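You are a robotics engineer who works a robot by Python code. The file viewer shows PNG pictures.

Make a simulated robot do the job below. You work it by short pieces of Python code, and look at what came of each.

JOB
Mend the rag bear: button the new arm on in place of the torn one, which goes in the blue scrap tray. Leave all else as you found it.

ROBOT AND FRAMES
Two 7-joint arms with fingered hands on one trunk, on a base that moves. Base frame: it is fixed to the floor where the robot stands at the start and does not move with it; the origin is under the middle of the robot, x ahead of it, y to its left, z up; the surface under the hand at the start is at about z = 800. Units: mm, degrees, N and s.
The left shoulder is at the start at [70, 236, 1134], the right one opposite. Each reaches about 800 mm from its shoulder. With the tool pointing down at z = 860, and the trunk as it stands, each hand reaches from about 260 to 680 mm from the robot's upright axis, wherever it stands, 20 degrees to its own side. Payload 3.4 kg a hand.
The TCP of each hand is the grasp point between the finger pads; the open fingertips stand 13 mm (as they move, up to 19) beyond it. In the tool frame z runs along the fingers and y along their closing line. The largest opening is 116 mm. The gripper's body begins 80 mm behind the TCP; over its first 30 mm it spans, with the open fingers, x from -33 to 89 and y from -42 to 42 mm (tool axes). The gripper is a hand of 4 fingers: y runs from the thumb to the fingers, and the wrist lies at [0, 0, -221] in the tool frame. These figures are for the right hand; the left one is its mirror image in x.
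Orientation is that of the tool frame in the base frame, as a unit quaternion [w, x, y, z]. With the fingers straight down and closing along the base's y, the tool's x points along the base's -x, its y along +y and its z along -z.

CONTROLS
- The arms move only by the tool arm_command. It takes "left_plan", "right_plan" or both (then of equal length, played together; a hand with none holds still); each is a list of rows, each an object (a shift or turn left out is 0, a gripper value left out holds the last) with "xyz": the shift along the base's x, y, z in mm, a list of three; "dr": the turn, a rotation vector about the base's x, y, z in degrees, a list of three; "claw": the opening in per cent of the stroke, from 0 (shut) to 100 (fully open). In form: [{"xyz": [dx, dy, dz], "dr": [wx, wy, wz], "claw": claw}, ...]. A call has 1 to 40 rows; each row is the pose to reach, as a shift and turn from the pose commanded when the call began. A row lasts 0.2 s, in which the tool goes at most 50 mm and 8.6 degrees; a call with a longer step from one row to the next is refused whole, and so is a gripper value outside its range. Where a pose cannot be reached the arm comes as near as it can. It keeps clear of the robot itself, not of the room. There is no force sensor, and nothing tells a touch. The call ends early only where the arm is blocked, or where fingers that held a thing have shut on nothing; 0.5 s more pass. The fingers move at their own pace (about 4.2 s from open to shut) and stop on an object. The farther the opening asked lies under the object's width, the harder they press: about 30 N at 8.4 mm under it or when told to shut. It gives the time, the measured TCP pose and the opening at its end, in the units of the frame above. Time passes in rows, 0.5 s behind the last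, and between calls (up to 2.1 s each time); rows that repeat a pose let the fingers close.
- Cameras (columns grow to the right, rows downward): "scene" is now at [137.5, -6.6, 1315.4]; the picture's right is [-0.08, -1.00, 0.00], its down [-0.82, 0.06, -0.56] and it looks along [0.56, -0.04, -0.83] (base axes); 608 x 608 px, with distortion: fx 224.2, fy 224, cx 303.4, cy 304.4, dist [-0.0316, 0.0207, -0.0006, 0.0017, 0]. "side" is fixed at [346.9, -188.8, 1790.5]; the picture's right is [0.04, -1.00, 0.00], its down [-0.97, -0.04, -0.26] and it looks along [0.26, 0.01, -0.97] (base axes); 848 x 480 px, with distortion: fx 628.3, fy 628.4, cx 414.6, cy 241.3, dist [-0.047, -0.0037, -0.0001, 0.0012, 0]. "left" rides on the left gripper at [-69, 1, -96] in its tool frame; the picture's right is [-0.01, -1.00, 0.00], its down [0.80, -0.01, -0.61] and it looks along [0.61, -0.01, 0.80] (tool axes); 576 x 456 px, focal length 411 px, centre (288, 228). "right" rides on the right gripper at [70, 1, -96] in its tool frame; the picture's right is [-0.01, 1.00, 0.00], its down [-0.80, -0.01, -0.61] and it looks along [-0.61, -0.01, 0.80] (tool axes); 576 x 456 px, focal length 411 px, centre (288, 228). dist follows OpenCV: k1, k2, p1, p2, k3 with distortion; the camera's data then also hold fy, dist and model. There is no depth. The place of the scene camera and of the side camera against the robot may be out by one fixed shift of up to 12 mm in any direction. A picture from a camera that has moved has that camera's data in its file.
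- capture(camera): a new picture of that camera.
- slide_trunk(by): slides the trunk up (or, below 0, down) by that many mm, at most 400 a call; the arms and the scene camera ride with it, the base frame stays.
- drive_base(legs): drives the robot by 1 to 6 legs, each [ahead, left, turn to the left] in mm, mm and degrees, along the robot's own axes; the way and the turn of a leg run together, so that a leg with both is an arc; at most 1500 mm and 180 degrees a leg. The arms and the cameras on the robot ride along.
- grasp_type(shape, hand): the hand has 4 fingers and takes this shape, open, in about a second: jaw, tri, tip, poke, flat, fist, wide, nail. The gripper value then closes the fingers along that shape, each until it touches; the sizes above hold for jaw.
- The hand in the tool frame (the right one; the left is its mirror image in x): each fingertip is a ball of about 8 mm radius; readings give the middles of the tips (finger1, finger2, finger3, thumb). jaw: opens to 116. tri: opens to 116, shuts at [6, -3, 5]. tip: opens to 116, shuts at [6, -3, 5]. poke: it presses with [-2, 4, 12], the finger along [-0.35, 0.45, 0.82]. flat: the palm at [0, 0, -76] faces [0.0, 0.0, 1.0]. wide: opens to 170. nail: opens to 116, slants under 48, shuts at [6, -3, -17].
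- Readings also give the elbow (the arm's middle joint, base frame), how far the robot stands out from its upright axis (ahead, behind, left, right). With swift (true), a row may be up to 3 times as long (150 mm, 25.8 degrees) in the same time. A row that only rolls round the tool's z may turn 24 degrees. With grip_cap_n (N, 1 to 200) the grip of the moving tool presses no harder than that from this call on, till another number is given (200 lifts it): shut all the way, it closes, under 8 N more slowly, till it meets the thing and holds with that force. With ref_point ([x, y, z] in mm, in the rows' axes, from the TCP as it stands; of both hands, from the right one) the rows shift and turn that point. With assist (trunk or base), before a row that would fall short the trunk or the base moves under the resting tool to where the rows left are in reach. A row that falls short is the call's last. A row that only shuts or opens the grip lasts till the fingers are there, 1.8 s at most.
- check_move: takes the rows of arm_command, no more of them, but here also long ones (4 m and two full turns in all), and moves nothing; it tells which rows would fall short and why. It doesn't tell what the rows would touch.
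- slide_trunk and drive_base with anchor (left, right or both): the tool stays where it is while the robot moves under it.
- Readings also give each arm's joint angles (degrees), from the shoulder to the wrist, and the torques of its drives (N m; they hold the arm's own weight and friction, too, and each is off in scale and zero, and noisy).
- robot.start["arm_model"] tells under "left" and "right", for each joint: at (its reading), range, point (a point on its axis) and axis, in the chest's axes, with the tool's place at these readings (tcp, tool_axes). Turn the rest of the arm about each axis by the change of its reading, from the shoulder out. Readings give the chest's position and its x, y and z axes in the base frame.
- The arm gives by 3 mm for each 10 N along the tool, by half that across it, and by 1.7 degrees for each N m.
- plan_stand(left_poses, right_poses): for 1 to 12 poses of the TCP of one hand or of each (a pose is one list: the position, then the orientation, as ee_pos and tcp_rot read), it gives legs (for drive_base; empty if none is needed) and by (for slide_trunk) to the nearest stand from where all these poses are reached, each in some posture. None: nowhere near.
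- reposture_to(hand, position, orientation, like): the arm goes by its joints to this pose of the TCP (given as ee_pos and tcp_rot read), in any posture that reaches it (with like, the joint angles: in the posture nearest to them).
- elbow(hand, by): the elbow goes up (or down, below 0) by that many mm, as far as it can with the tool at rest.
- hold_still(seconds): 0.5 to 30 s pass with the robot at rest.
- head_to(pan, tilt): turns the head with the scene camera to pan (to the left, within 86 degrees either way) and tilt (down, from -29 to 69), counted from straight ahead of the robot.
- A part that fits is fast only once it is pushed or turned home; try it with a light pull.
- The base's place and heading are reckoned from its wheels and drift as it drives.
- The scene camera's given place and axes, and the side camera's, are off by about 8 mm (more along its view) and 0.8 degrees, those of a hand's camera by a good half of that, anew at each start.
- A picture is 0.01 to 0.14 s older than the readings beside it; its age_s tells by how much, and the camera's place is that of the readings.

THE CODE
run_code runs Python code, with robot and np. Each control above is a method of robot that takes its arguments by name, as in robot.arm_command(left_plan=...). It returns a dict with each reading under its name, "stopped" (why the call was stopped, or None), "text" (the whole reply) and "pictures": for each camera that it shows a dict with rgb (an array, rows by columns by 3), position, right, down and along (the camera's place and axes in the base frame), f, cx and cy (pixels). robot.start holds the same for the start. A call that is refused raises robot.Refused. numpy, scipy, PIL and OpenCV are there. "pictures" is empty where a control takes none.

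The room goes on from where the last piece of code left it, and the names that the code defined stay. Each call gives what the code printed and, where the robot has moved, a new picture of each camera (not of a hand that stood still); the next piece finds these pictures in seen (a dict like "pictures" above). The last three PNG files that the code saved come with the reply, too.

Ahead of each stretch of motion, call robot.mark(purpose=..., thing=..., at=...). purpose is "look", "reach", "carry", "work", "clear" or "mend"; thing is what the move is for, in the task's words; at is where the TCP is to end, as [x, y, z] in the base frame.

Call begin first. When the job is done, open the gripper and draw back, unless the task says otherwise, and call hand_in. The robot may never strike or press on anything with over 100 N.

Request:
begin()

```text
The code runs in /workdir/runs/start0.
t: 0.0
left_ee_pos: [424.1, 142.0, 985.7]
left_tcp_rot: [-0.001, 0.0, 1.0, 0.0]
left_grip_width: 115.9
left_shape: jaw
left_fingertips: [[-19.2, 65.9, 5.0], [19.4, 66.2, 5.0], [19.0, -66.2, 5.2], [-19.4, -65.9, 5.1]]
left_joint angles: [74.0, 39.1, -58.3, 112.0, -94.2, 114.2, -21.5]
left_joint torques: [10.67, 0.65, 4.67, 0.15, -0.02, 0.12, -0.07]
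left_elbow: [293.0, 389.2, 1084.8]
right_ee_pos: [411.8, -194.2, 1072.4]
right_tcp_rot: [-0.001, 0.0, 1.0, 0.0]
right_grip_width: 115.9
right_shape: jaw
right_fingertips: [[19.3, 66.0, 4.9], [-18.8, 66.5, 5.2], [-18.2, -65.8, 5.0], [18.8, -65.4, 4.5]]
right_joint angles: [93.8, 49.4, -64.8, 110.3, -77.2, 115.2, 154.3]
right_joint torques: [14.66, -0.15, 8.21, -0.33, -0.07, 0.07, -0.02]
right_elbow: [263.7, -425.7, 1157.9]
trunk travel left (down, up): [-641.0, 299.0]
robot x, y, heading: [1.8, -0.4, 0.2]
stands out: [520.0, 263.0, 462.0, 500.0]
chest position: [4.7, -0.3, 1134.3]
chest axes: [[1.0, 0.0, -0.0028], [0.0, 1.0, 0.0002], [0.0028, -0.0002, 1.0]]
head pan, tilt: [-4.3, 55.7]
at 0 s; pictures: scene, right, left, side
```

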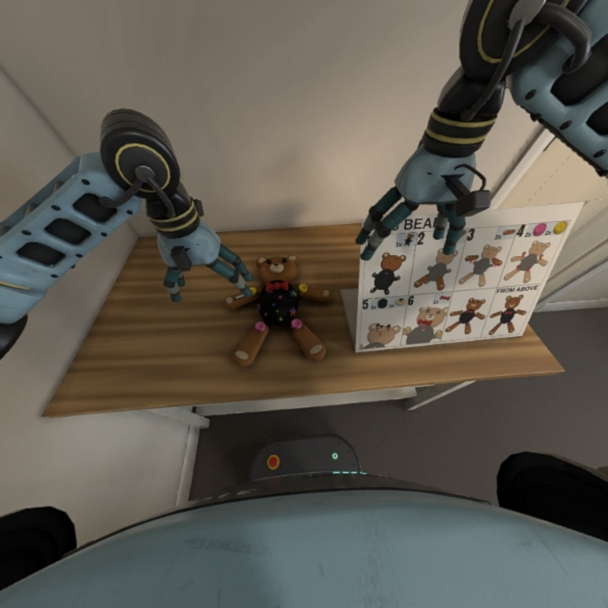

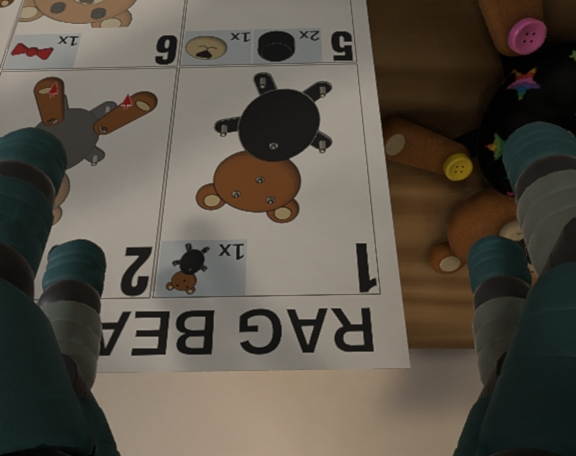

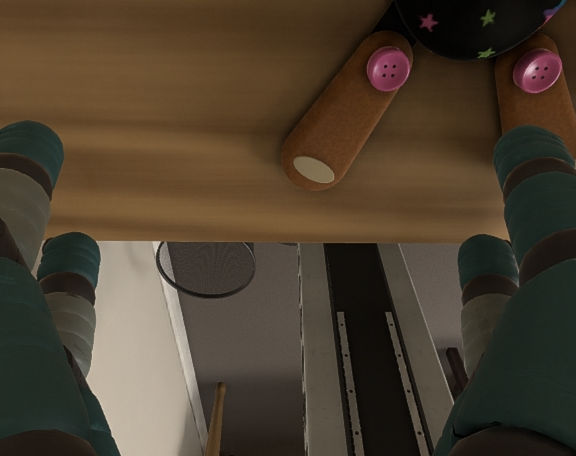

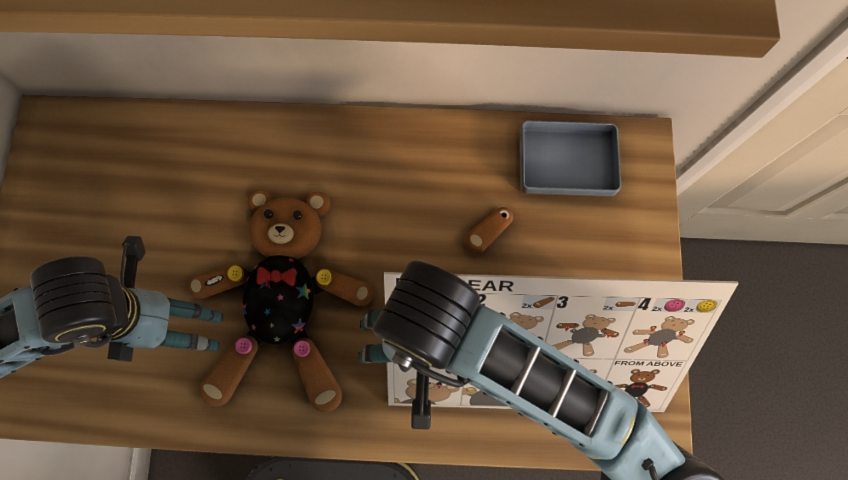

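```python
from PIL import Image
import cv2
S=robot.start
print(S.keys())
P=S['pictures']
for k,v in P.items():
    print(k,{a:(b if a!='rgb' else b.shape) for a,b in v.items()})
def crop(pic,box,s,name):
    im=Image.fromarray(pic['rgb'] if isinstance(pic,dict) else pic).crop(box)
    im=im.resize((int(im.width*s),int(im.height*s)),Image.LANCZOS); im.save(name)
crop(P['side'],(170,170,400,430),4,'a.png')
crop(P['scene'],(340,190,600,370),4,'b.png')
crop(P['side'],(430,100,660,280),4,'c.png')
print(S['arm_model'])
```

```text
dict_keys(['stopped', 'text', 't', 'left_ee_pos', 'left_tcp_rot', 'left_grip_width', 'left_shape', 'left_fingertips', 'left_joint angles', 'left_joint torques', 'left_elbow', 'right_ee_pos', 'right_tcp_rot', 'right_grip_width', 'right_shape', 'right_fingertips', 'right_joint angles', 'right_joint torques', 'right_elbow', 'trunk travel left (down, up)', 'robot x, y, heading', 'stands out', 'chest position', 'chest axes', 'head pan, tilt', 'pictures', 'arm_model'])
scene {'position': array([ 137.5,   -6.6, 1315.4]), 'right': array([-0.0753, -0.9972,  0.    ]), 'down': array([-0.8249,  0.0623, -0.5618]), 'along': array([ 0.5602, -0.0423, -0.8273]), 'f': 224.2, 'cx': 303.4, 'cy': 304.4, 'fy': 224.0, 'dist': array([-0.0316,  0.0207, -0.0006,  0.0017,  0.    ]), 'model': 'radial', 'age_s': 0.036, 'rgb': (608, 608, 3)}
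right {'position': array([ 342.7, -192.5, 1167.2]), 'right': array([ 8.3e-03,  1.0e+00, -3.0e-04]), 'down': array([ 0.7951, -0.0064,  0.6065]), 'along': array([ 0.6065, -0.0053, -0.7951]), 'f': 411.0, 'cx': 288.0, 'cy': 228.0, 'age_s': 0.045, 'rgb': (456, 576, 3)}
left {'position': array([ 494.9,  142.5, 1081.6]), 'right': array([ 9.1e-03, -1.0e+00,  5.0e-04]), 'down': array([-0.7942, -0.007 ,  0.6077]), 'along': array([-0.6076, -0.0059, -0.7942]), 'f': 411.0, 'cx': 288.0, 'cy': 228.0, 'age_s': 0.046, 'rgb': (456, 576, 3)}
side {'position': array([ 346.9, -188.8, 1790.5]), 'right': array([ 0.0395, -0.9992,  0.    ]), 'down': array([-0.9661, -0.0382, -0.2552]), 'along': array([ 0.255 ,  0.0101, -0.9669]), 'f': 628.3, 'cx': 414.6, 'cy': 241.3, 'fy': 628.4, 'dist': array([-0.047 , -0.0037, -0.0001,  0.0012,  0.    ]), 'model': 'radial', 'age_s': 0.078, 'rgb': (480, 848, 3)}
{'left': {'at': [74.01, 39.13, -58.34, 112.01, -94.15, 114.21, -21.48], 'range': [[-66.0, 170.0], [-23.0, 147.0], [-147.0, 147.0], [2.0, 144.0], [-164.0, 164.0], [-115.0, 115.0], [-172.0, 172.0]], 'point': [[66.8, 169.4, 0.2], [66.8, 236.3, 0.2], [128.1, 288.1, -17.1], [289.9, 390.0, -47.4], [349.1, 317.3, -9.2], [417.6, 142.1, 75.8], [417.9, 142.1, 20.8]], 'axis': [[0.0, -1.0, 0.0002], [0.2728, 0.0002, 0.9621], [-0.7463, -0.631, 0.2118], [0.0864, -0.4073, -0.9092], [-0.3322, 0.8486, -0.4117], [0.9305, 0.3662, 0.0041], [-0.0044, 0.0002, 1.0]], 'slides': [False, False, False, False, False, False, False], 'tcp': [418.6, 142.1, -145.6], 'tool_axes': [[-1.0, 0.0, -0.0044], [0.0, 1.0, -0.0002], [0.0044, -0.0002, -1.0]]}, 'right': {'at': [93.77, 49.45, -64.81, 110.31, -77.15, 115.19, 154.26], 'range': [[-66.0, 170.0], [-23.0, 147.0], [-147.0, 147.0], [2.0, 144.0], [-164.0, 164.0], [-115.0, 115.0], [-172.0, 172.0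]], 'point': [[66.8, -168.9, 0.3], [66.8, -235.8, 0.3], [120.1, -298.2, 4.0], [263.1, -426.8, 26.1], [325.0, -362.1, 73.4], [405.6, -193.8, 161.5], [405.9, -193.8, 106.5]], 'axis': [[0.0, -1.0, 0.0002], [0.0685, -0.0002, -0.9976], [0.6486, -0.7598, 0.0447], [-0.3846, -0.2765, 0.8807], [0.3907, 0.8156, 0.4267], [-0.9009, 0.434, -0.0047], [0.0047, -0.0009, -1.0]], 'slides': [False, False, False, False, False, False, False], 'tcp': [406.7, -194.0, -59.9], 'tool_axes': [[-1.0, -0.0003, -0.0047], [-0.0003, 1.0, -0.0009], [0.0047, -0.0009, -1.0]]}}
at 0 s; pictures: a.png, b.png, c.png
```

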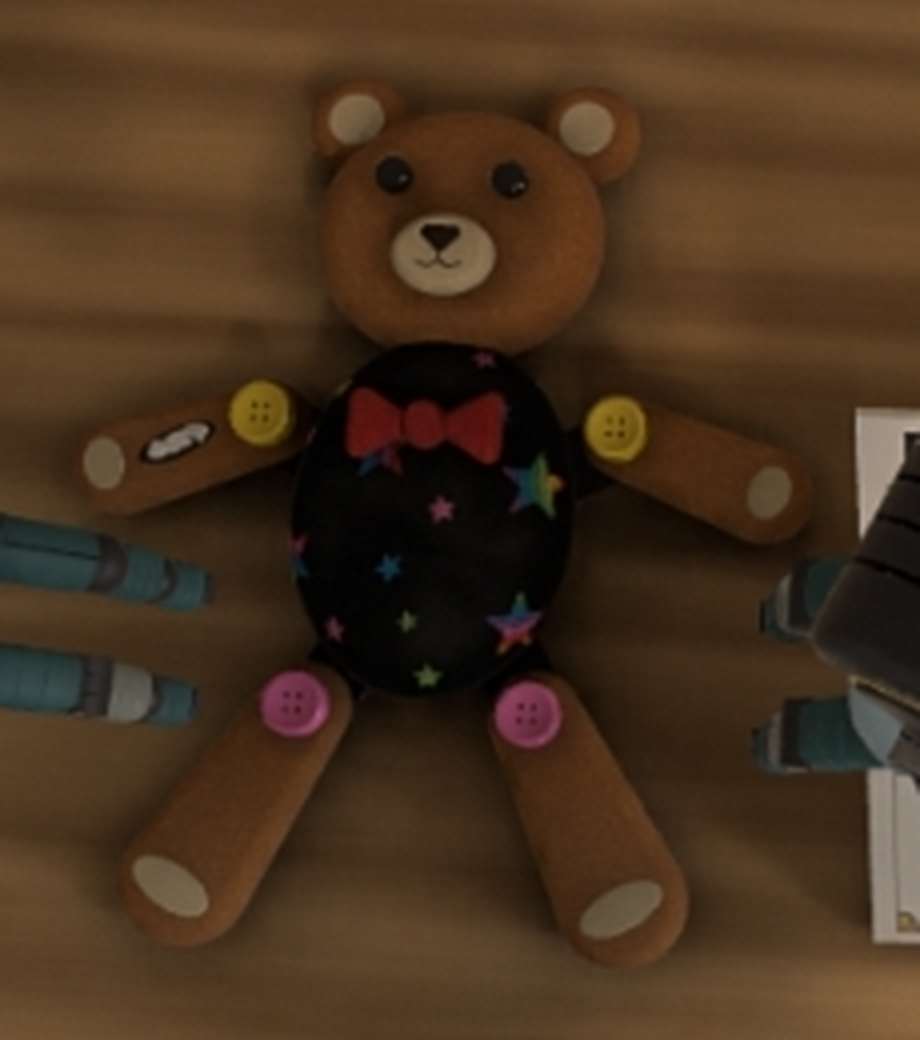

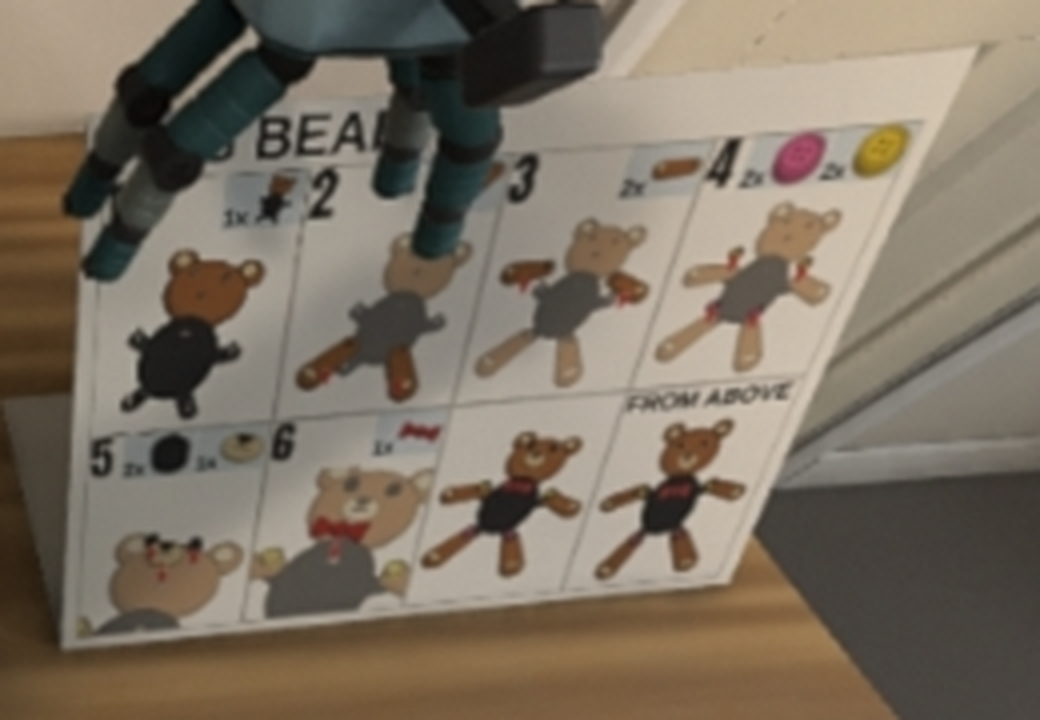

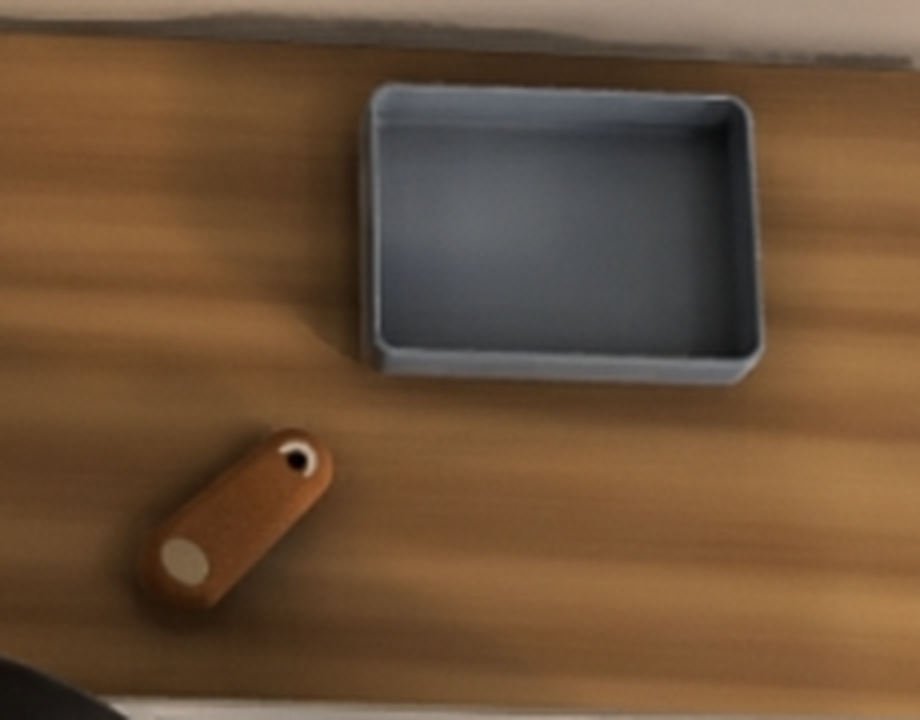

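```python
r=P['right']['rgb'][::-1,::-1].copy()
crop(r,(220,210,420,400),5,'a.png')
crop(r,(0,170,220,456),4,'b.png')
crop(P['left'],(260,0,576,210),3.5,'c.png')
```

```text
at 0 s; pictures: a.png, b.png, c.png
```

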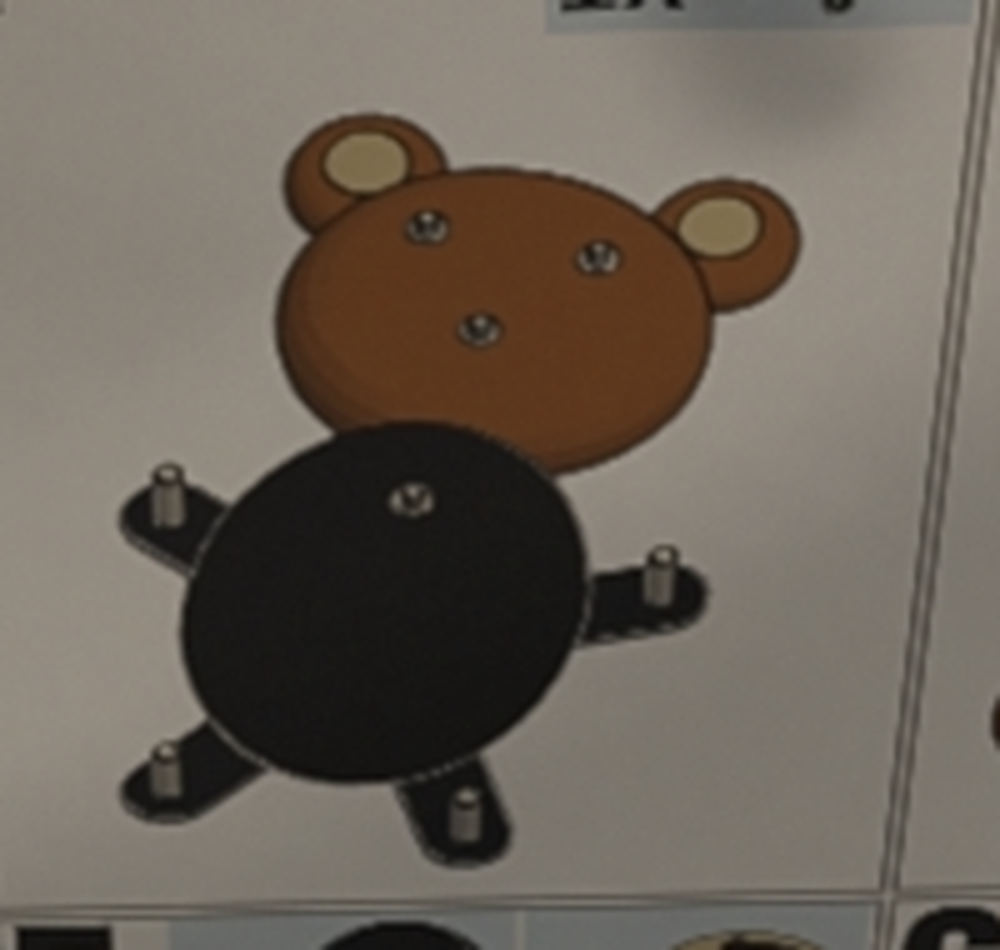

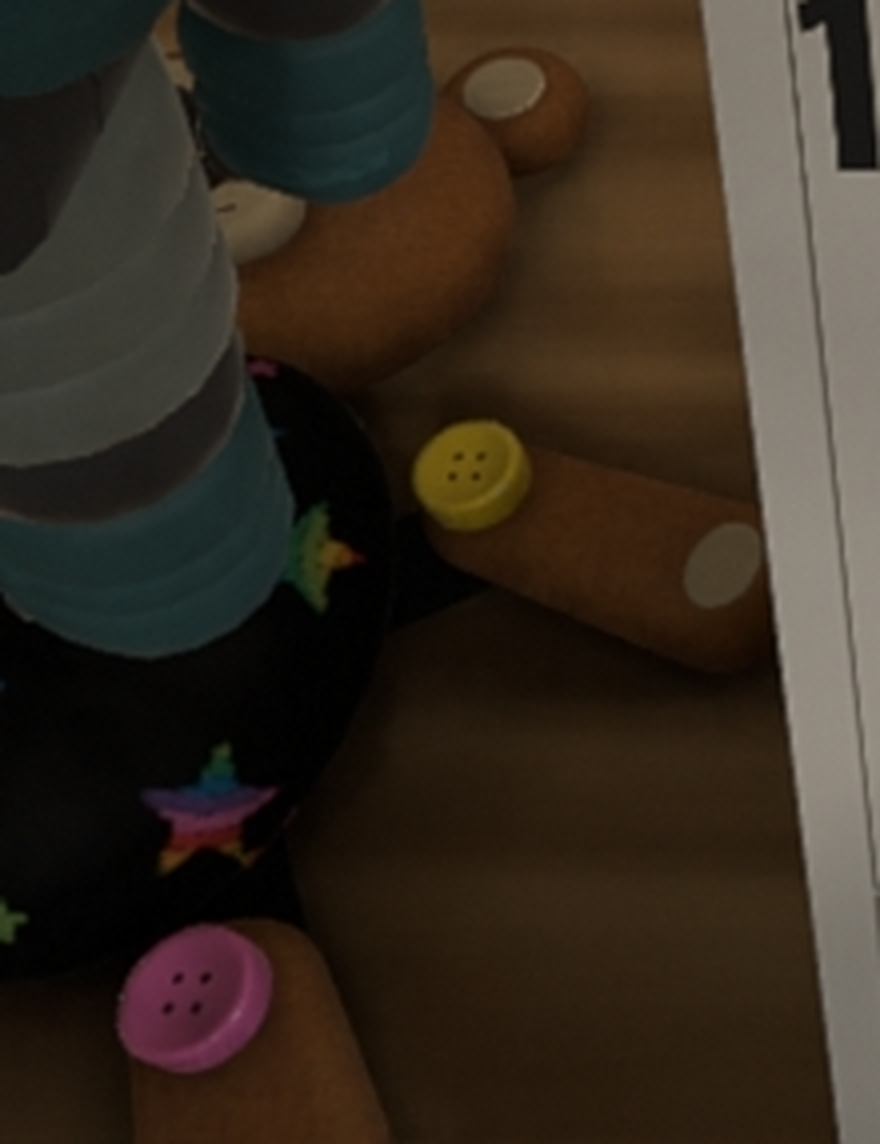

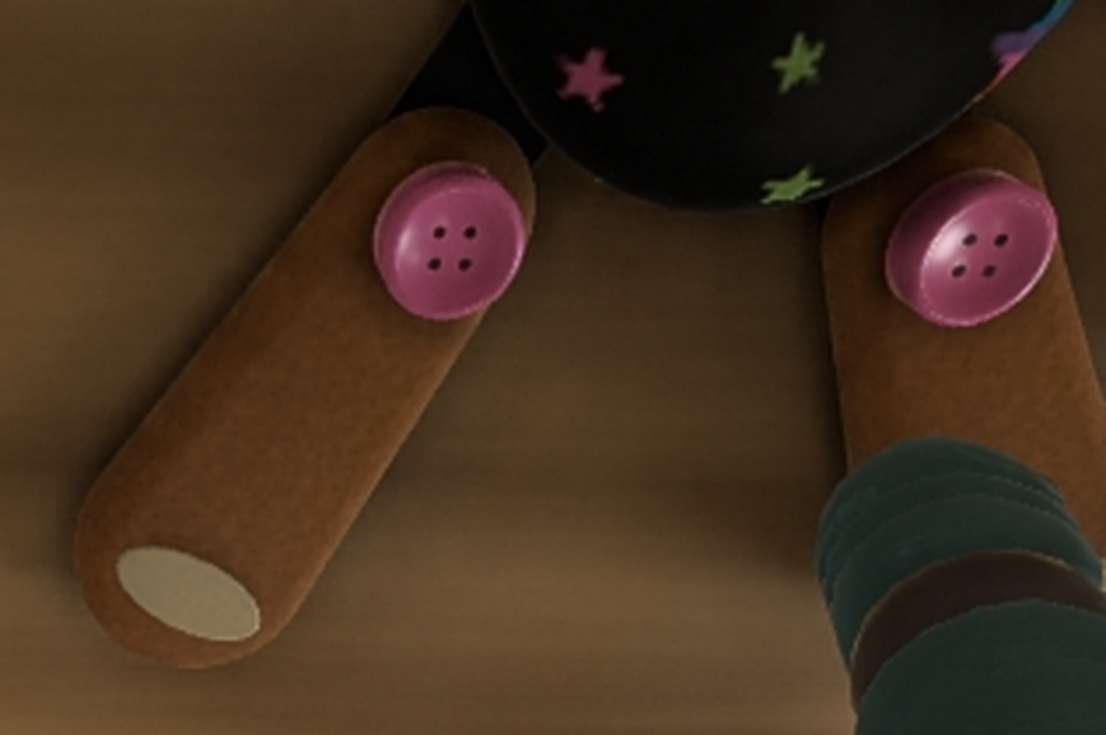

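```python
from scipy.spatial.transform import Rotation as Rot
from scipy.optimize import least_squares
np.set_printoptions(precision=2,suppress=True,linewidth=150)
def KD(p):
    K=np.array([[p['f'],0,p['cx']],[0,p.get('fy',p['f']),p['cy']],[0,0,1.]])
    return K,np.array(p.get('dist',np.zeros(5)),float)
def RM(p): return np.array([p['right'],p['down'],p['along']],float)
def ray(p,uv):
    K,D=KD(p)
    x=cv2.undistortPoints(np.array([[uv]],float),K,D)[0,0]
    d=RM(p).T@np.array([x[0],x[1],1]); return np.array(p['position'],float),d/np.linalg.norm(d)
def atz(p,uv,z):
    o,d=ray(p,uv); return o+d*(z-o[2])/d[2]
def proj(p,X):
    K,D=KD(p); X=np.atleast_2d(np.array(X,float))
    c=(X-p['position'])@RM(p).T
    u=cv2.projectPoints(c.reshape(-1,1,3),np.zeros(3),np.zeros(3),K,D)[0].reshape(-1,2)
    return u if len(u)>1 else u[0]
def tri(obs):
    A=np.zeros((3,3));b=np.zeros(3)
    rs=[ray(p,uv) for p,uv in obs]
    for o,d in rs:
        M=np.eye(3)-np.outer(d,d);A+=M;b+=M@o
    X=np.linalg.solve(A,b)
    return X,[round(float(np.linalg.norm(np.cross(X-o,d))),1) for o,d in rs]
sd,sc,L,R=P['side'],P['scene'],P['left'],P['right']
print('pinkL',tri([(sd,(243.4,345.5)),(sc,(260.5,325.5)),(L,(389,70.5))]))
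print('pinkR',tri([(sd,(301.8,348.3)),(sc,(296,323)),(L,(539.5,72.5)),(R,(528,37))]))
print('pinkR hands',tri([(L,(539.5,72.5)),(R,(528,37))]))
print('yelR',tri([(sd,(323.7,276.6)),(sc,(303,287.5)),(R,(458.7,168.7))]))
print('yelL',tri([(sd,(234.8,272.5)),(sc,(252,290))]))
print('card TL',tri([(sd,(384.5,272)),(R,(410,367.5))]))
print('card TR',tri([(sd,(738.5,282)),(sc,(584.5,201.5))]))
print('card BL',tri([(sd,(388.5,405)),(sc,(355.5,352))]))
print('card BR',tri([(sd,(664,411.5)),(sc,(523,335.5))]))
print('table far L',tri([(sd,(21,96)),(sc,(138,237))]))
for n,uv,z in [('hole',(504,214.7),822),('paw',(476,240),822),('tray',(523,121),840),('tray',(618,124),840),('tray',(621,190),840),('tray',(524,187),840),('tbl far',(400,104),800),('tbl farR',(671,118),800),('tbl near',(300,453),800),('tornpaw',(195.5,285.5),822),('shelf',(780,38),1100)]:
    print(n,atz(sd,uv,z))
crop(P['scene'],(200,230,360,380),6,'a.png')
crop(P['side'],(0,0,848,480),2,'b.png')
```

```text
pinkL (array([421.17,  79.49, 818.55]), [5.8, 3.3, 3.3])
pinkR (array([420.37, -10.4 , 824.07]), [6.4, 4.6, 1.9, 2.9])
pinkR hands (array([419.53,  -9.62, 827.95]), [0.7, 0.7])
yelR (array([537.99, -34.24, 816.25]), [3.8, 3.8, 4.7])
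yelL (array([543.71, 109.97, 805.2 ]), [1.4, 1.4])
card TL (array([ 498.83, -144.27, 1063.19]), [3.0, 3.0])
card TR (array([ 501.28, -566.98, 1068.29]), [1.9, 1.9])
card BL (array([ 345.57, -150.62,  783.9 ]), [3.3, 3.3])
card BR (array([ 348.47, -571.17,  808.83]), [5.2, 5.2])
table far L (array([865.67, 564.52, 764.23]), [3.9, 3.9])
hole [ 652.36 -321.02  822.  ]
paw [ 608.33 -276.47  822.  ]
tray [ 810.05 -349.66  840.  ]
tray [ 811.55 -507.31  840.  ]
tray [ 695.82 -506.73  840.  ]
tray [ 694.45 -350.53  840.  ]
tbl far [ 853.17 -143.36  800.  ]
tbl farR [ 846.81 -614.15  800.  ]
tbl near [271.46 -18.67 800.  ]
tornpaw [516.69 163.63 822.  ]
shelf [ 814.48 -634.96 1100.  ]
at 0 s; pictures: a.png, b.png
```

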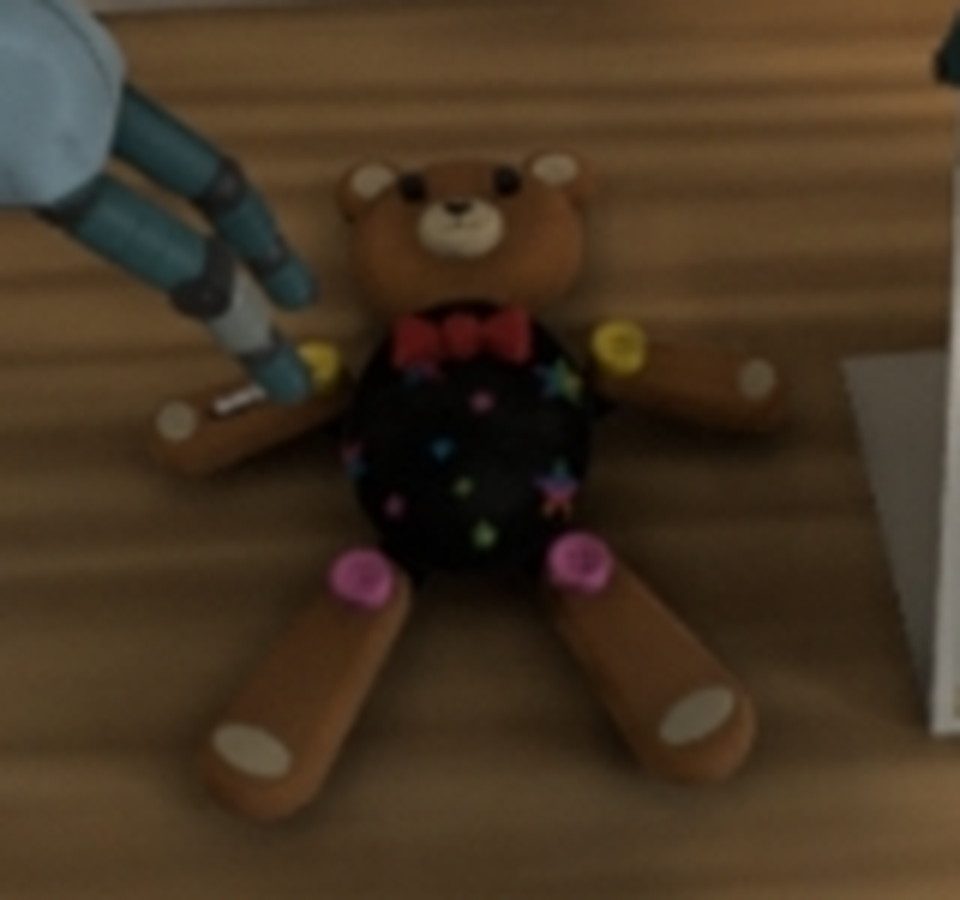

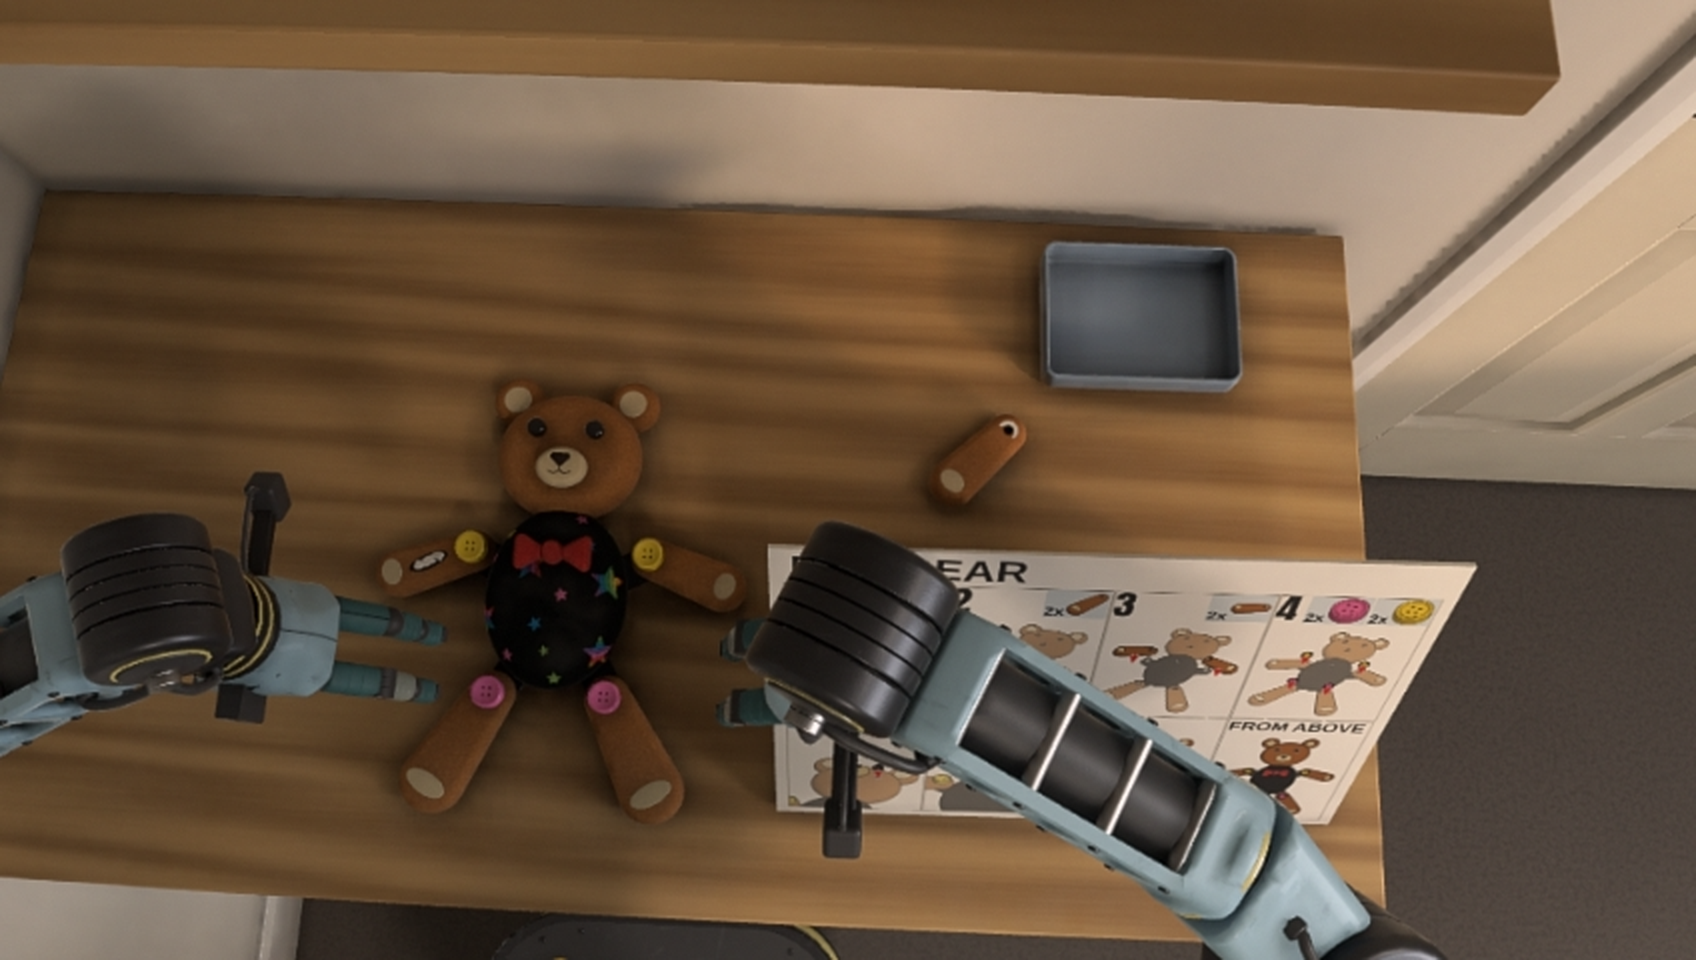

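```python
AM=S['arm_model']
def fk(h,q):
    m=AM[h];Rr=np.eye(3);t=np.zeros(3);pts=[]
    for i in range(7):
        p=np.array(m['point'][i]);a=np.array(m['axis'][i]);a=a/np.linalg.norm(a)
        pts.append(Rr@p+t)
        Ri=cv2.Rodrigues(a*np.radians(q[i]-m['at'][i]))[0]
        t=Rr@(p-Ri@p)+t;Rr=Rr@Ri
    return Rr@np.array(m['tcp'])+t,Rr@np.array(m['tool_axes']).T,np.array(pts)
def Rz(a): return Rot.from_euler('z',a,degrees=True).as_matrix()
def Rv(v): return Rot.from_rotvec(np.array(v,float),degrees=True).as_matrix()
def down(yaw): return Rz(yaw)@np.diag([1.,-1,-1])   # tool x heading = yaw
def q2R(q): return Rot.from_quat([q[1],q[2],q[3],q[0]]).as_matrix()
def R2q(Rm):
    q=Rot.from_matrix(Rm).as_quat();return [float(q[3]),float(q[0]),float(q[1]),float(q[2])]
card=np.array([[347+150*s,y,800+262*s] for s in np.linspace(0,1,16) for y in np.linspace(-146,-568,30)])
def segd(a,b,X):
    d=b-a;s=np.clip((X-a)@d/(d@d),0,1);return np.linalg.norm(X-a-s[:,None]*d,axis=1).min()
def ik(h,pos,Rm,base,q0,w=0.02,elb=None):
    C=np.array([base[0]+3,base[1],1134+base[3]]);Rb=Rz(base[2])
    pl=Rb.T@(np.array(pos)-C);Rl=Rb.T@Rm
    rg=np.array(AM[h]['range'])
    def f(q):
        p,Rq,pts=fk(h,q)
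        e=[*(p-pl),*(200*cv2.Rodrigues(Rq@Rl.T)[0].ravel()),*(w*(q-q0))]
        if elb is not None: e.append(0.02*(pts[3][2]-elb))
        return e
    s=least_squares(f,np.clip(q0,rg[:,0]+3.1,rg[:,1]-3.1),bounds=(rg[:,0]+3,rg[:,1]-3),max_nfev=60)
    p,Rq,pts=fk(h,s.x);W=pts@Rb.T+C
    cl=min(segd(W[1],W[3],card),segd(W[3],W[5],card),segd(W[4],W[5],card))
    return s.x,np.linalg.norm(s.fun[:6]),W,cl
tg={'torn':([522,140,812],down(-72)),'tray':([745,-415,825],down(-60)),'new':([628,-296,812],down(-45)),'tornup':([522,140,900],down(-72))}
for base in [(200,0,0,200),(230,0,0,200),(230,0,0,250),(230,40,0,200),(230,0,10,200),(230,-30,15,220),(200,-30,20,220),(200,-60,25,220),(260,0,10,250)]:
    print(base)
    for n,(p,Rm) in tg.items():
        q,e,W,cl=ik('right',p,Rm,base,np.array([50,20,-60,70,-70,70,40.]),elb=0)
        print('  ',n,q.round(0),'err',round(e,1),'elbow',W[3].round(0),'card',round(cl))
print(robot.plan_stand(left_poses=[[535,100,825]+R2q(down(-90))],right_poses=[list(map(float,p))+R2q(Rm) for p,Rm in tg.values()])['text'])
for uv in [(207,423),(410,405),(300,435),(250,470),(358,462)]: print(uv,atz(sc,uv,0),atz(sc,uv,250))
for uv in [(125,410),(160,408),(475,381),(440,384),(190,480),(197,425)]: print(uv,atz(sc,uv,0),atz(sc,uv,500))
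crop(sc,(30,340,580,520),3,'a.png')
```

```text
(200, 0, 0, 200)
   torn [  57.  -20. -117.   52. -108.   61.   67.] err 0.2 elbow [ 471. -118. 1188.] card 124
   tray [ 58.  24. -81.  12. -91.  60. -44.] err 2.7 elbow [ 493. -321. 1198.] card 113
   new [  80.   42. -137.   83.  -92.   37.    0.] err 0.0 elbow [ 480. -404. 1278.] card 97
   tornup [  81.  -20. -124.   72.  -89.   58.   76.] err 0.0 elbow [ 513. -120. 1281.] card 201
(230, 0, 0, 200)
   torn [  59.  -20. -121.   59. -108.   60.   74.] err 0.1 elbow [ 505. -119. 1193.] card 126
   tray [  68.   39. -118.   42.  -68.   50.  -30.] err 0.1 elbow [ 507. -387. 1235.] card 142
   new [  81.   46. -137.   90. -101.   36.    7.] err 0.0 elbow [ 498. -419. 1281.] card 103
   tornup [  81.  -20. -123.   78.  -93.   59.   83.] err 0.0 elbow [ 543. -120. 1280.] card 204
(230, 0, 0, 250)
   torn [  36.  -20.  -97.   42. -137.   65.   59.] err 0.9 elbow [ 442. -115. 1182.] card 120
   tray [ 52.  24. -82.  12. -88.  53. -45.] err 5.2 elbow [ 508. -320. 1225.] card 134
   new [  76.   36. -144.   78.  -92.   27.    5.] err 0.0 elbow [ 519. -382. 1305.] card 111
   tornup [  69.  -20. -124.   69. -101.   59.   79.] err 0.1 elbow [ 527. -120. 1281.] card 202
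(230, 40, 0, 200)
   torn [  73.  -20. -136.   71.  -95.   47.   82.] err 0.0 elbow [ 533.  -84. 1241.] card 177
   tray [  62.   37. -107.   29.  -70.   54.  -41.] err 0.2 elbow [ 503. -338. 1216.] card 129
   new [  78.   52. -134.   88.  -99.   37.   -2.] err 0.0 elbow [ 477. -398. 1278.] card 97
   tornup [  87.  -16. -128.   88.  -91.   53.   87.] err 0.0 elbow [ 556. -100. 1306.] card 226
(230, 0, 10, 200)
   torn [  76.  -20. -140.   71.  -89.   44.   89.] err 0.0 elbow [ 555.  -70. 1252.] card 193
   tray [  65.   58. -114.   58.  -75.   45.  -24.] err 0.0 elbow [ 522. -411. 1254.] card 158
   new [  68.   66. -122.   98. -113.   41.   10.] err 0.0 elbow [ 498. -437. 1270.] card 101
   tornup [  87.  -12. -128.   88.  -91.   53.   93.] err 0.0 elbow [ 583.  -95. 1305.] card 231
(230, -30, 15, 220)
   torn [  70.  -20. -139.   62.  -89.   45.   87.] err 0.1 elbow [ 550.  -74. 1249.] card 188
   tray [  61.   62. -113.   62.  -77.   41.  -18.] err 0.0 elbow [ 540. -430. 1272.] card 173
   new [  64.   66. -124.   98. -118.   37.   20.] err 0.0 elbow [ 531. -443. 1283.] card 112
   tornup [  86.  -15. -132.   81.  -87.   49.   94.] err 0.0 elbow [ 582.  -84. 1320.] card 241
(200, -30, 20, 220)
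   torn [  75.  -17. -144.   64.  -81.   39.   86.] err 0.0 elbow [ 542.  -57. 1265.] card 203
   tray [  55.   64. -107.   56.  -72.   42.  -24.] err 0.0 elbow [ 533. -410. 1266.] card 168
   new [  56.   71. -114.   95. -115.   37.   14.] err 0.0 elbow [ 516. -433. 1282.] card 108
   tornup [  87.   -7. -131.   83.  -88.   49.   93.] err 0.0 elbow [ 578.  -84. 1320.] card 241
(200, -60, 25, 220)
   torn [  74.  -16. -144.   61.  -78.   40.   86.] err 0.0 elbow [ 544.  -59. 1263.] card 201
   tray [  50.   71. -101.   65.  -78.   40.  -16.] err 0.0 elbow [ 545. -436. 1276.] card 177
   new [  49.   74. -107.   99. -120.   38.   22.] err 0.0 elbow [ 535. -447. 1281.] card 113
   tornup [  86.   -7. -131.   81.  -86.   49.   94.] err 0.0 elbow [ 583.  -84. 1319.] card 241
(260, 0, 10, 250)
   torn [  62.  -20. -138.   61. -100.   46.   89.] err 0.1 elbow [ 558.  -74. 1248.] card 189
   tray [  58.   55. -116.   54.  -71.   38.  -26.] err 0.1 elbow [ 549. -401. 1280.] card 180
   new [  67.   58. -134.   92. -118.   30.   21.] err 0.0 elbow [ 549. -413. 1304.] card 118
   tornup [  83.  -20. -136.   83.  -92.   46.   98.] err 0.0 elbow [ 592.  -67. 1334.] card 253
legs: None
by: None
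(207, 423) [312.93 490.04   0.  ] [279.58 395.65 250.  ]
(410, 405) [ 320.08 -604.29    0.  ] [ 285.38 -490.7   250.  ]
(300, 435) [223.6    5.02   0.  ] [207.24   2.81 250.  ]
(250, 470) [ 95.41 252.8    0.  ] [103.41 203.5  250.  ]
(358, 462) [  88.67 -266.62    0.  ] [  97.95 -217.2   250.  ]
(125, 410) [408.46 946.76   0.  ] [305.46 584.38 500.  ]
(160, 408) [404.74 759.23   0.  ] [303.16 468.13 500.  ]
(475, 381) [  416.73 -1024.26     0.  ] [ 310.59 -637.44  500.  ]
(440, 384) [ 416.08 -814.79    0.  ] [ 310.19 -507.59  500.  ]
(190, 480) [ 78.06 530.7    0.  ] [100.65 326.47 500.  ]
(197, 425) [307.02 541.15  -0.  ] [242.58 332.94 500.  ]
at 0 s; pictures: scene, side, a.png
```

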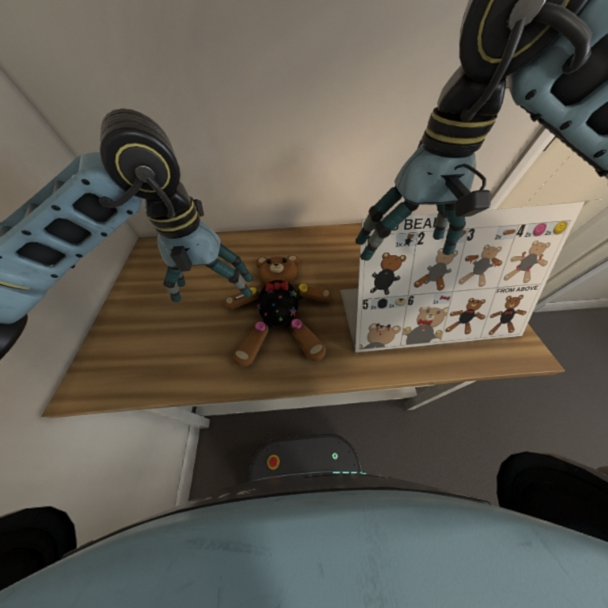

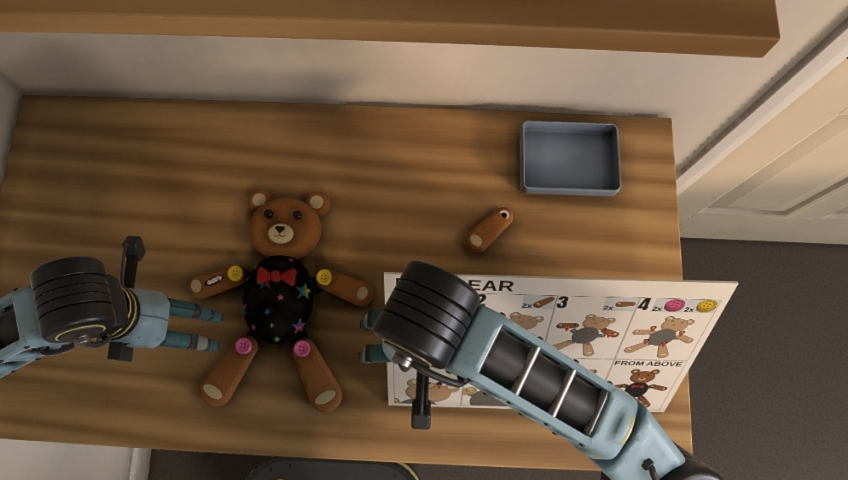

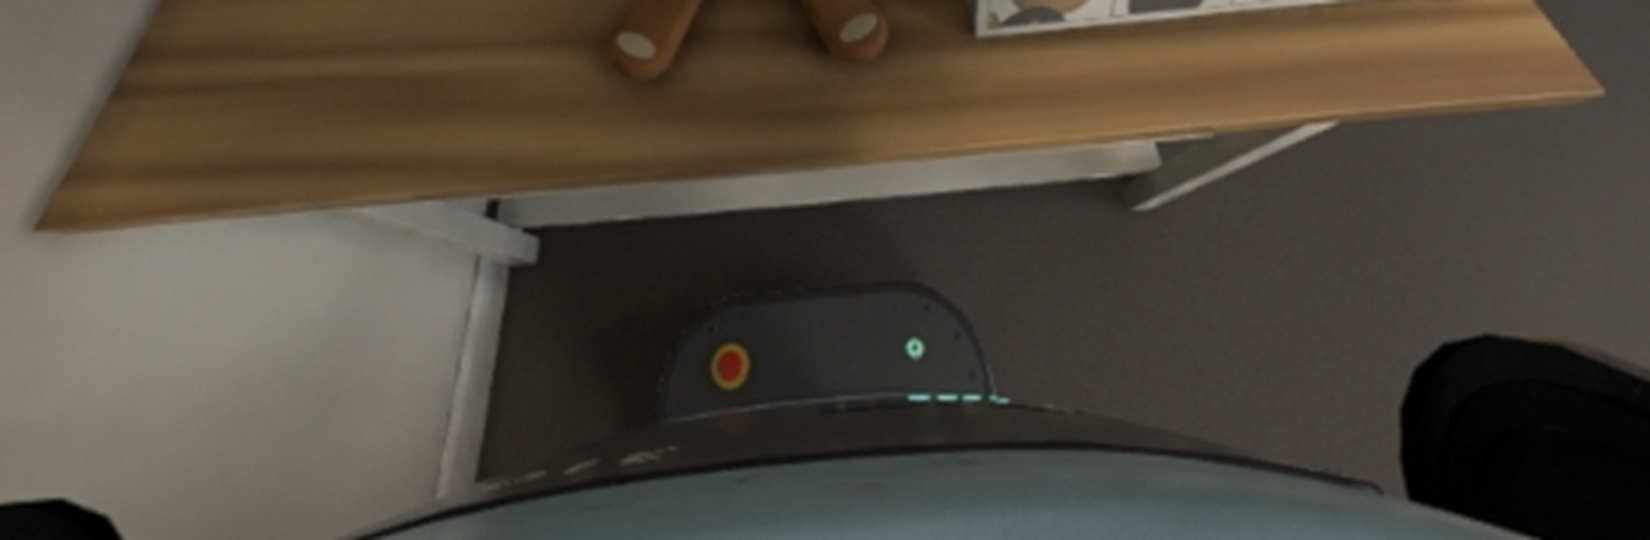

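```python
for n,(p,Rm) in tg.items():
    print(n,'R',robot.plan_stand(right_poses=[list(map(float,p))+R2q(Rm)])['text'].replace('\n',' '))
    print(n,'L',robot.plan_stand(left_poses=[list(map(float,p))+R2q(Rm)])['text'].replace('\n',' '))
for t in (15,30,45):
    print('tray tilt',t,robot.plan_stand(right_poses=[[735,-410,830]+R2q(Rv([0,-t,0])@down(-90))])['text'].replace('\n',' '))
for x in (650,700,750,780):
    print('x',x,robot.plan_stand(right_poses=[[x,-100,830]+R2q(down(-90))])['text'].replace('\n',' '))
crop(sc,(370,360,500,430),8,'a.png')
crop(sc,(130,390,260,460),8,'b.png')
for uv in [(416,396),(407,409),(200,415),(209,428)]: print(uv,[atz(sc,uv,z) for z in (0,100,200)])
```

```text
torn R legs: [[0.0, 0.0, 30.0]] by: -100.0
torn L legs: [] by: -100.0
tray R legs: [[0.0, -300.0, 0.0], [0.0, 0.0, 60.0]] by: -100.0
tray L legs: [[300.0, -900.0, 0.0]] by: 0.0
new R legs: [[0.0, -75.0, 0.0], [0.0, 0.0, 30.0]] by: 0.0
new L legs: [[0.0, -150.0, 0.0], [0.0, 0.0, -60.0]] by: 0.0
tornup R legs: [[0.0, 0.0, 30.0]] by: 0.0
tornup L legs: [] by: 0.0
tray tilt 15 legs: [[0.0, -225.0, 0.0], [0.0, 0.0, 60.0]] by: 0.0
tray tilt 30 legs: [[0.0, -150.0, 0.0], [0.0, 0.0, 30.0]] by: 0.0
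tray tilt 45 legs: [[0.0, -75.0, 0.0], [0.0, 0.0, 30.0]] by: 0.0
x 650 legs: [[0.0, 0.0, 30.0]] by: -100.0
x 700 legs: [[0.0, 0.0, 60.0]] by: -100.0
x 750 legs: [[0.0, 0.0, 60.0]] by: -100.0
x 780 legs: [[0.0, 0.0, 60.0]] by: -100.0
(416, 396) [array([ 363.15, -653.61,    0.  ]), array([ 345.99, -604.43,  100.  ]), array([ 328.84, -555.24,  200.  ])]
(407, 409) [array([ 301.65, -581.23,    0.  ]), array([ 289.17, -537.54,  100.  ]), array([ 276.69, -493.86,  200.  ])]
(200, 415) [array([354.4 , 533.85,   0.  ]), array([337.91, 492.76, 100.  ]), array([321.42, 451.68, 200.  ])]
(209, 428) [array([288.59, 475.86,   0.  ]), array([277.1 , 439.18, 100.  ]), array([265.62, 402.51, 200.  ])]
at 0 s; pictures: scene, side, a.png, b.png
```

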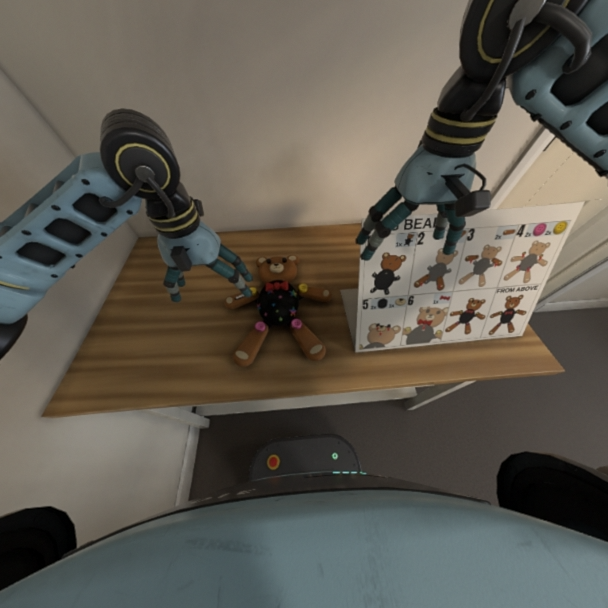

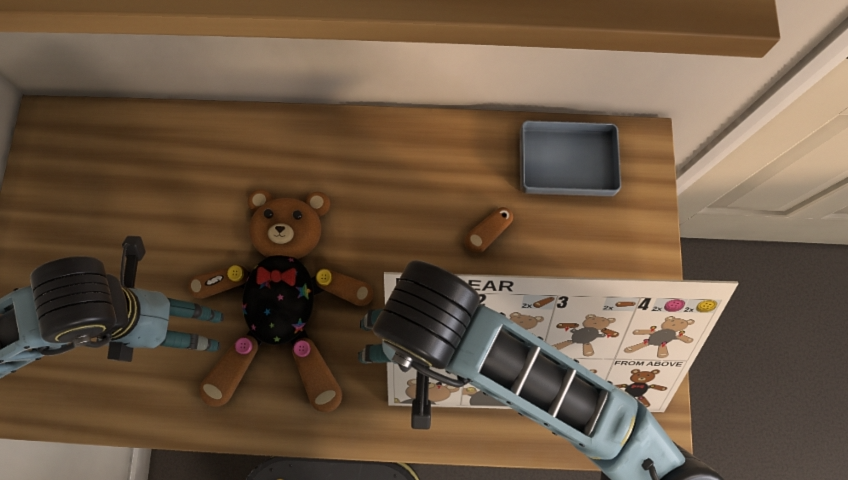

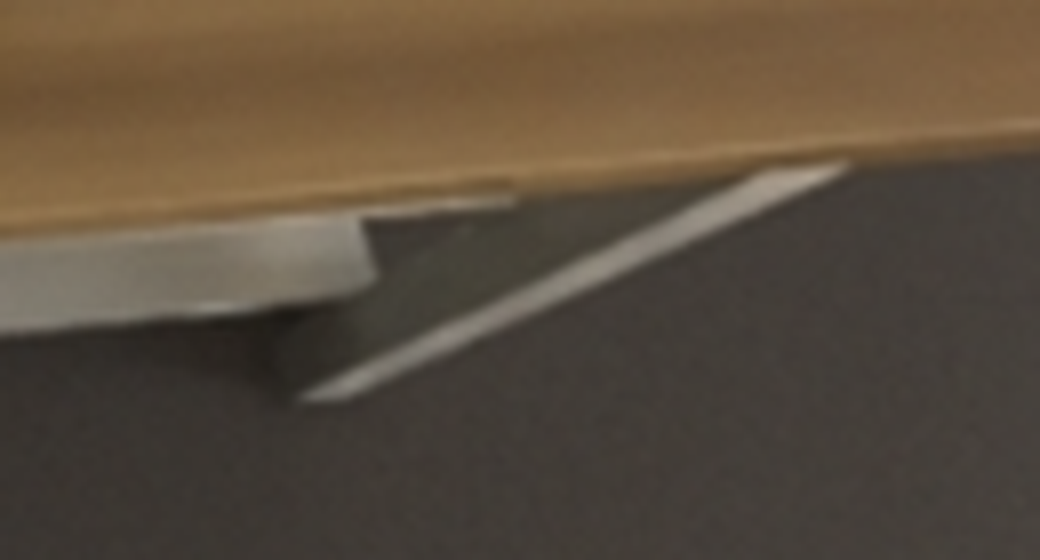

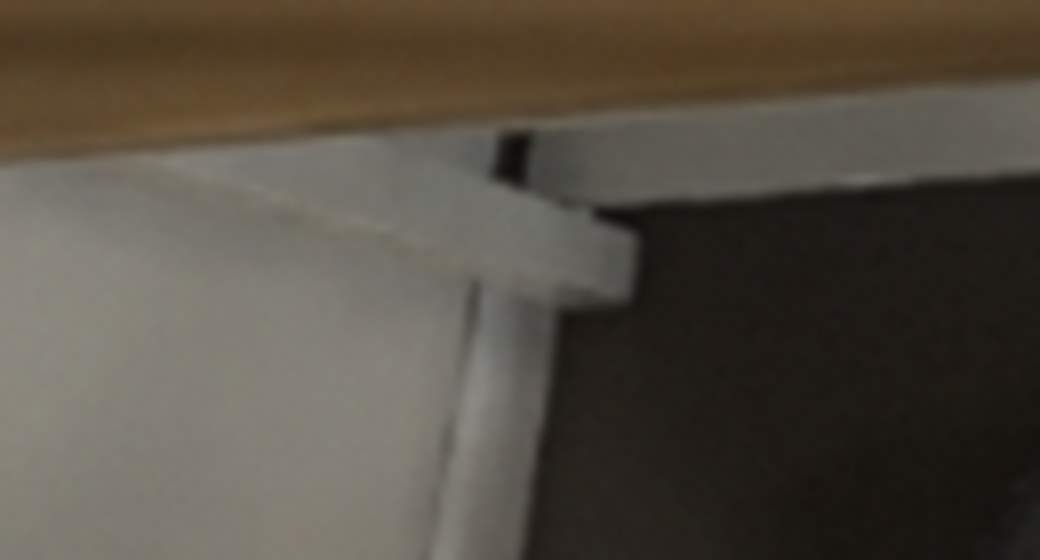

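```python
LOG=[('start',S,P)]
def show(r,hs=('left','right')):
    print('t',r['t'],'stopped',r['stopped'],'base',r['robot x, y, heading'],'chest',r['chest position'])
    for h in hs:
        Rm=q2R(r[h+'_tcp_rot'])
        print(h,r[h+'_ee_pos'],'yaw',round(np.degrees(np.arctan2(Rm[1,0],Rm[0,0])),1),'z',Rm[:,2].round(3).tolist(),'w',r[h+'_grip_width'],r[h+'_shape'])
        print('   tips',r[h+'_fingertips']);print('   q',r[h+'_joint angles'],'elbow',r[h+'_elbow']);print('   tau',r[h+'_joint torques'])
robot.mark(purpose='reach',thing='button of the torn arm',at=[535,100,825])
r=robot.slide_trunk(by=120,anchor='both');show(r)
r=robot.grasp_type(shape='tri',hand='left');show(r,['left'])
cur=r
```

```text
t 2.3 stopped None base [1.8, -0.4, 0.2] chest [3.5, -0.2, 1253.9]
left [423.4, 141.3, 985.3] yaw 180.0 z [-0.002, 0.0, -1.0] w 115.9 jaw
   tips [[-19.2, 65.9, 5.0], [19.4, 66.2, 5.0], [19.0, -66.2, 5.2], [-19.4, -65.9, 5.1]]
   q [61.7, 42.3, -66.6, 113.0, -107.8, 100.9, -25.3] elbow [268.0, 402.2, 1161.7]
   tau [9.75, 1.52, 4.98, 1.52, -0.06, 0.14, -0.04]
right [413.6, -195.1, 1071.1] yaw 180.0 z [-0.002, 0.0, -1.0] w 115.9 jaw
   tips [[19.3, 66.0, 4.9], [-18.8, 66.5, 5.2], [-18.2, -65.8, 5.0], [18.8, -65.4, 4.5]]
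   q [80.4, 55.2, -71.9, 118.7, -89.9, 101.7, 152.6] elbow [245.5, -442.8, 1231.0]
   tau [13.71, 1.73, 9.06, 0.55, -0.03, 0.07, -0.02]
t 3.2 stopped None base [1.8, -0.4, 0.2] chest [3.8, -0.2, 1253.6]
left [423.4, 141.4, 985.7] yaw 180.0 z [-0.002, 0.0, -1.0] w 115.9 tri
   tips [[-19.2, 65.9, 5.0], [19.4, 66.2, 5.0], [19.0, -66.2, 5.2], [-19.4, -65.9, 5.1]]
   q [61.7, 42.3, -66.5, 113.1, -107.8, 101.0, -25.2] elbow [268.0, 402.2, 1161.7]
   tau [9.97, 0.92, 4.95, 1.36, -0.01, 0.13, -0.06]
at 3 s; pictures: scene, side
```

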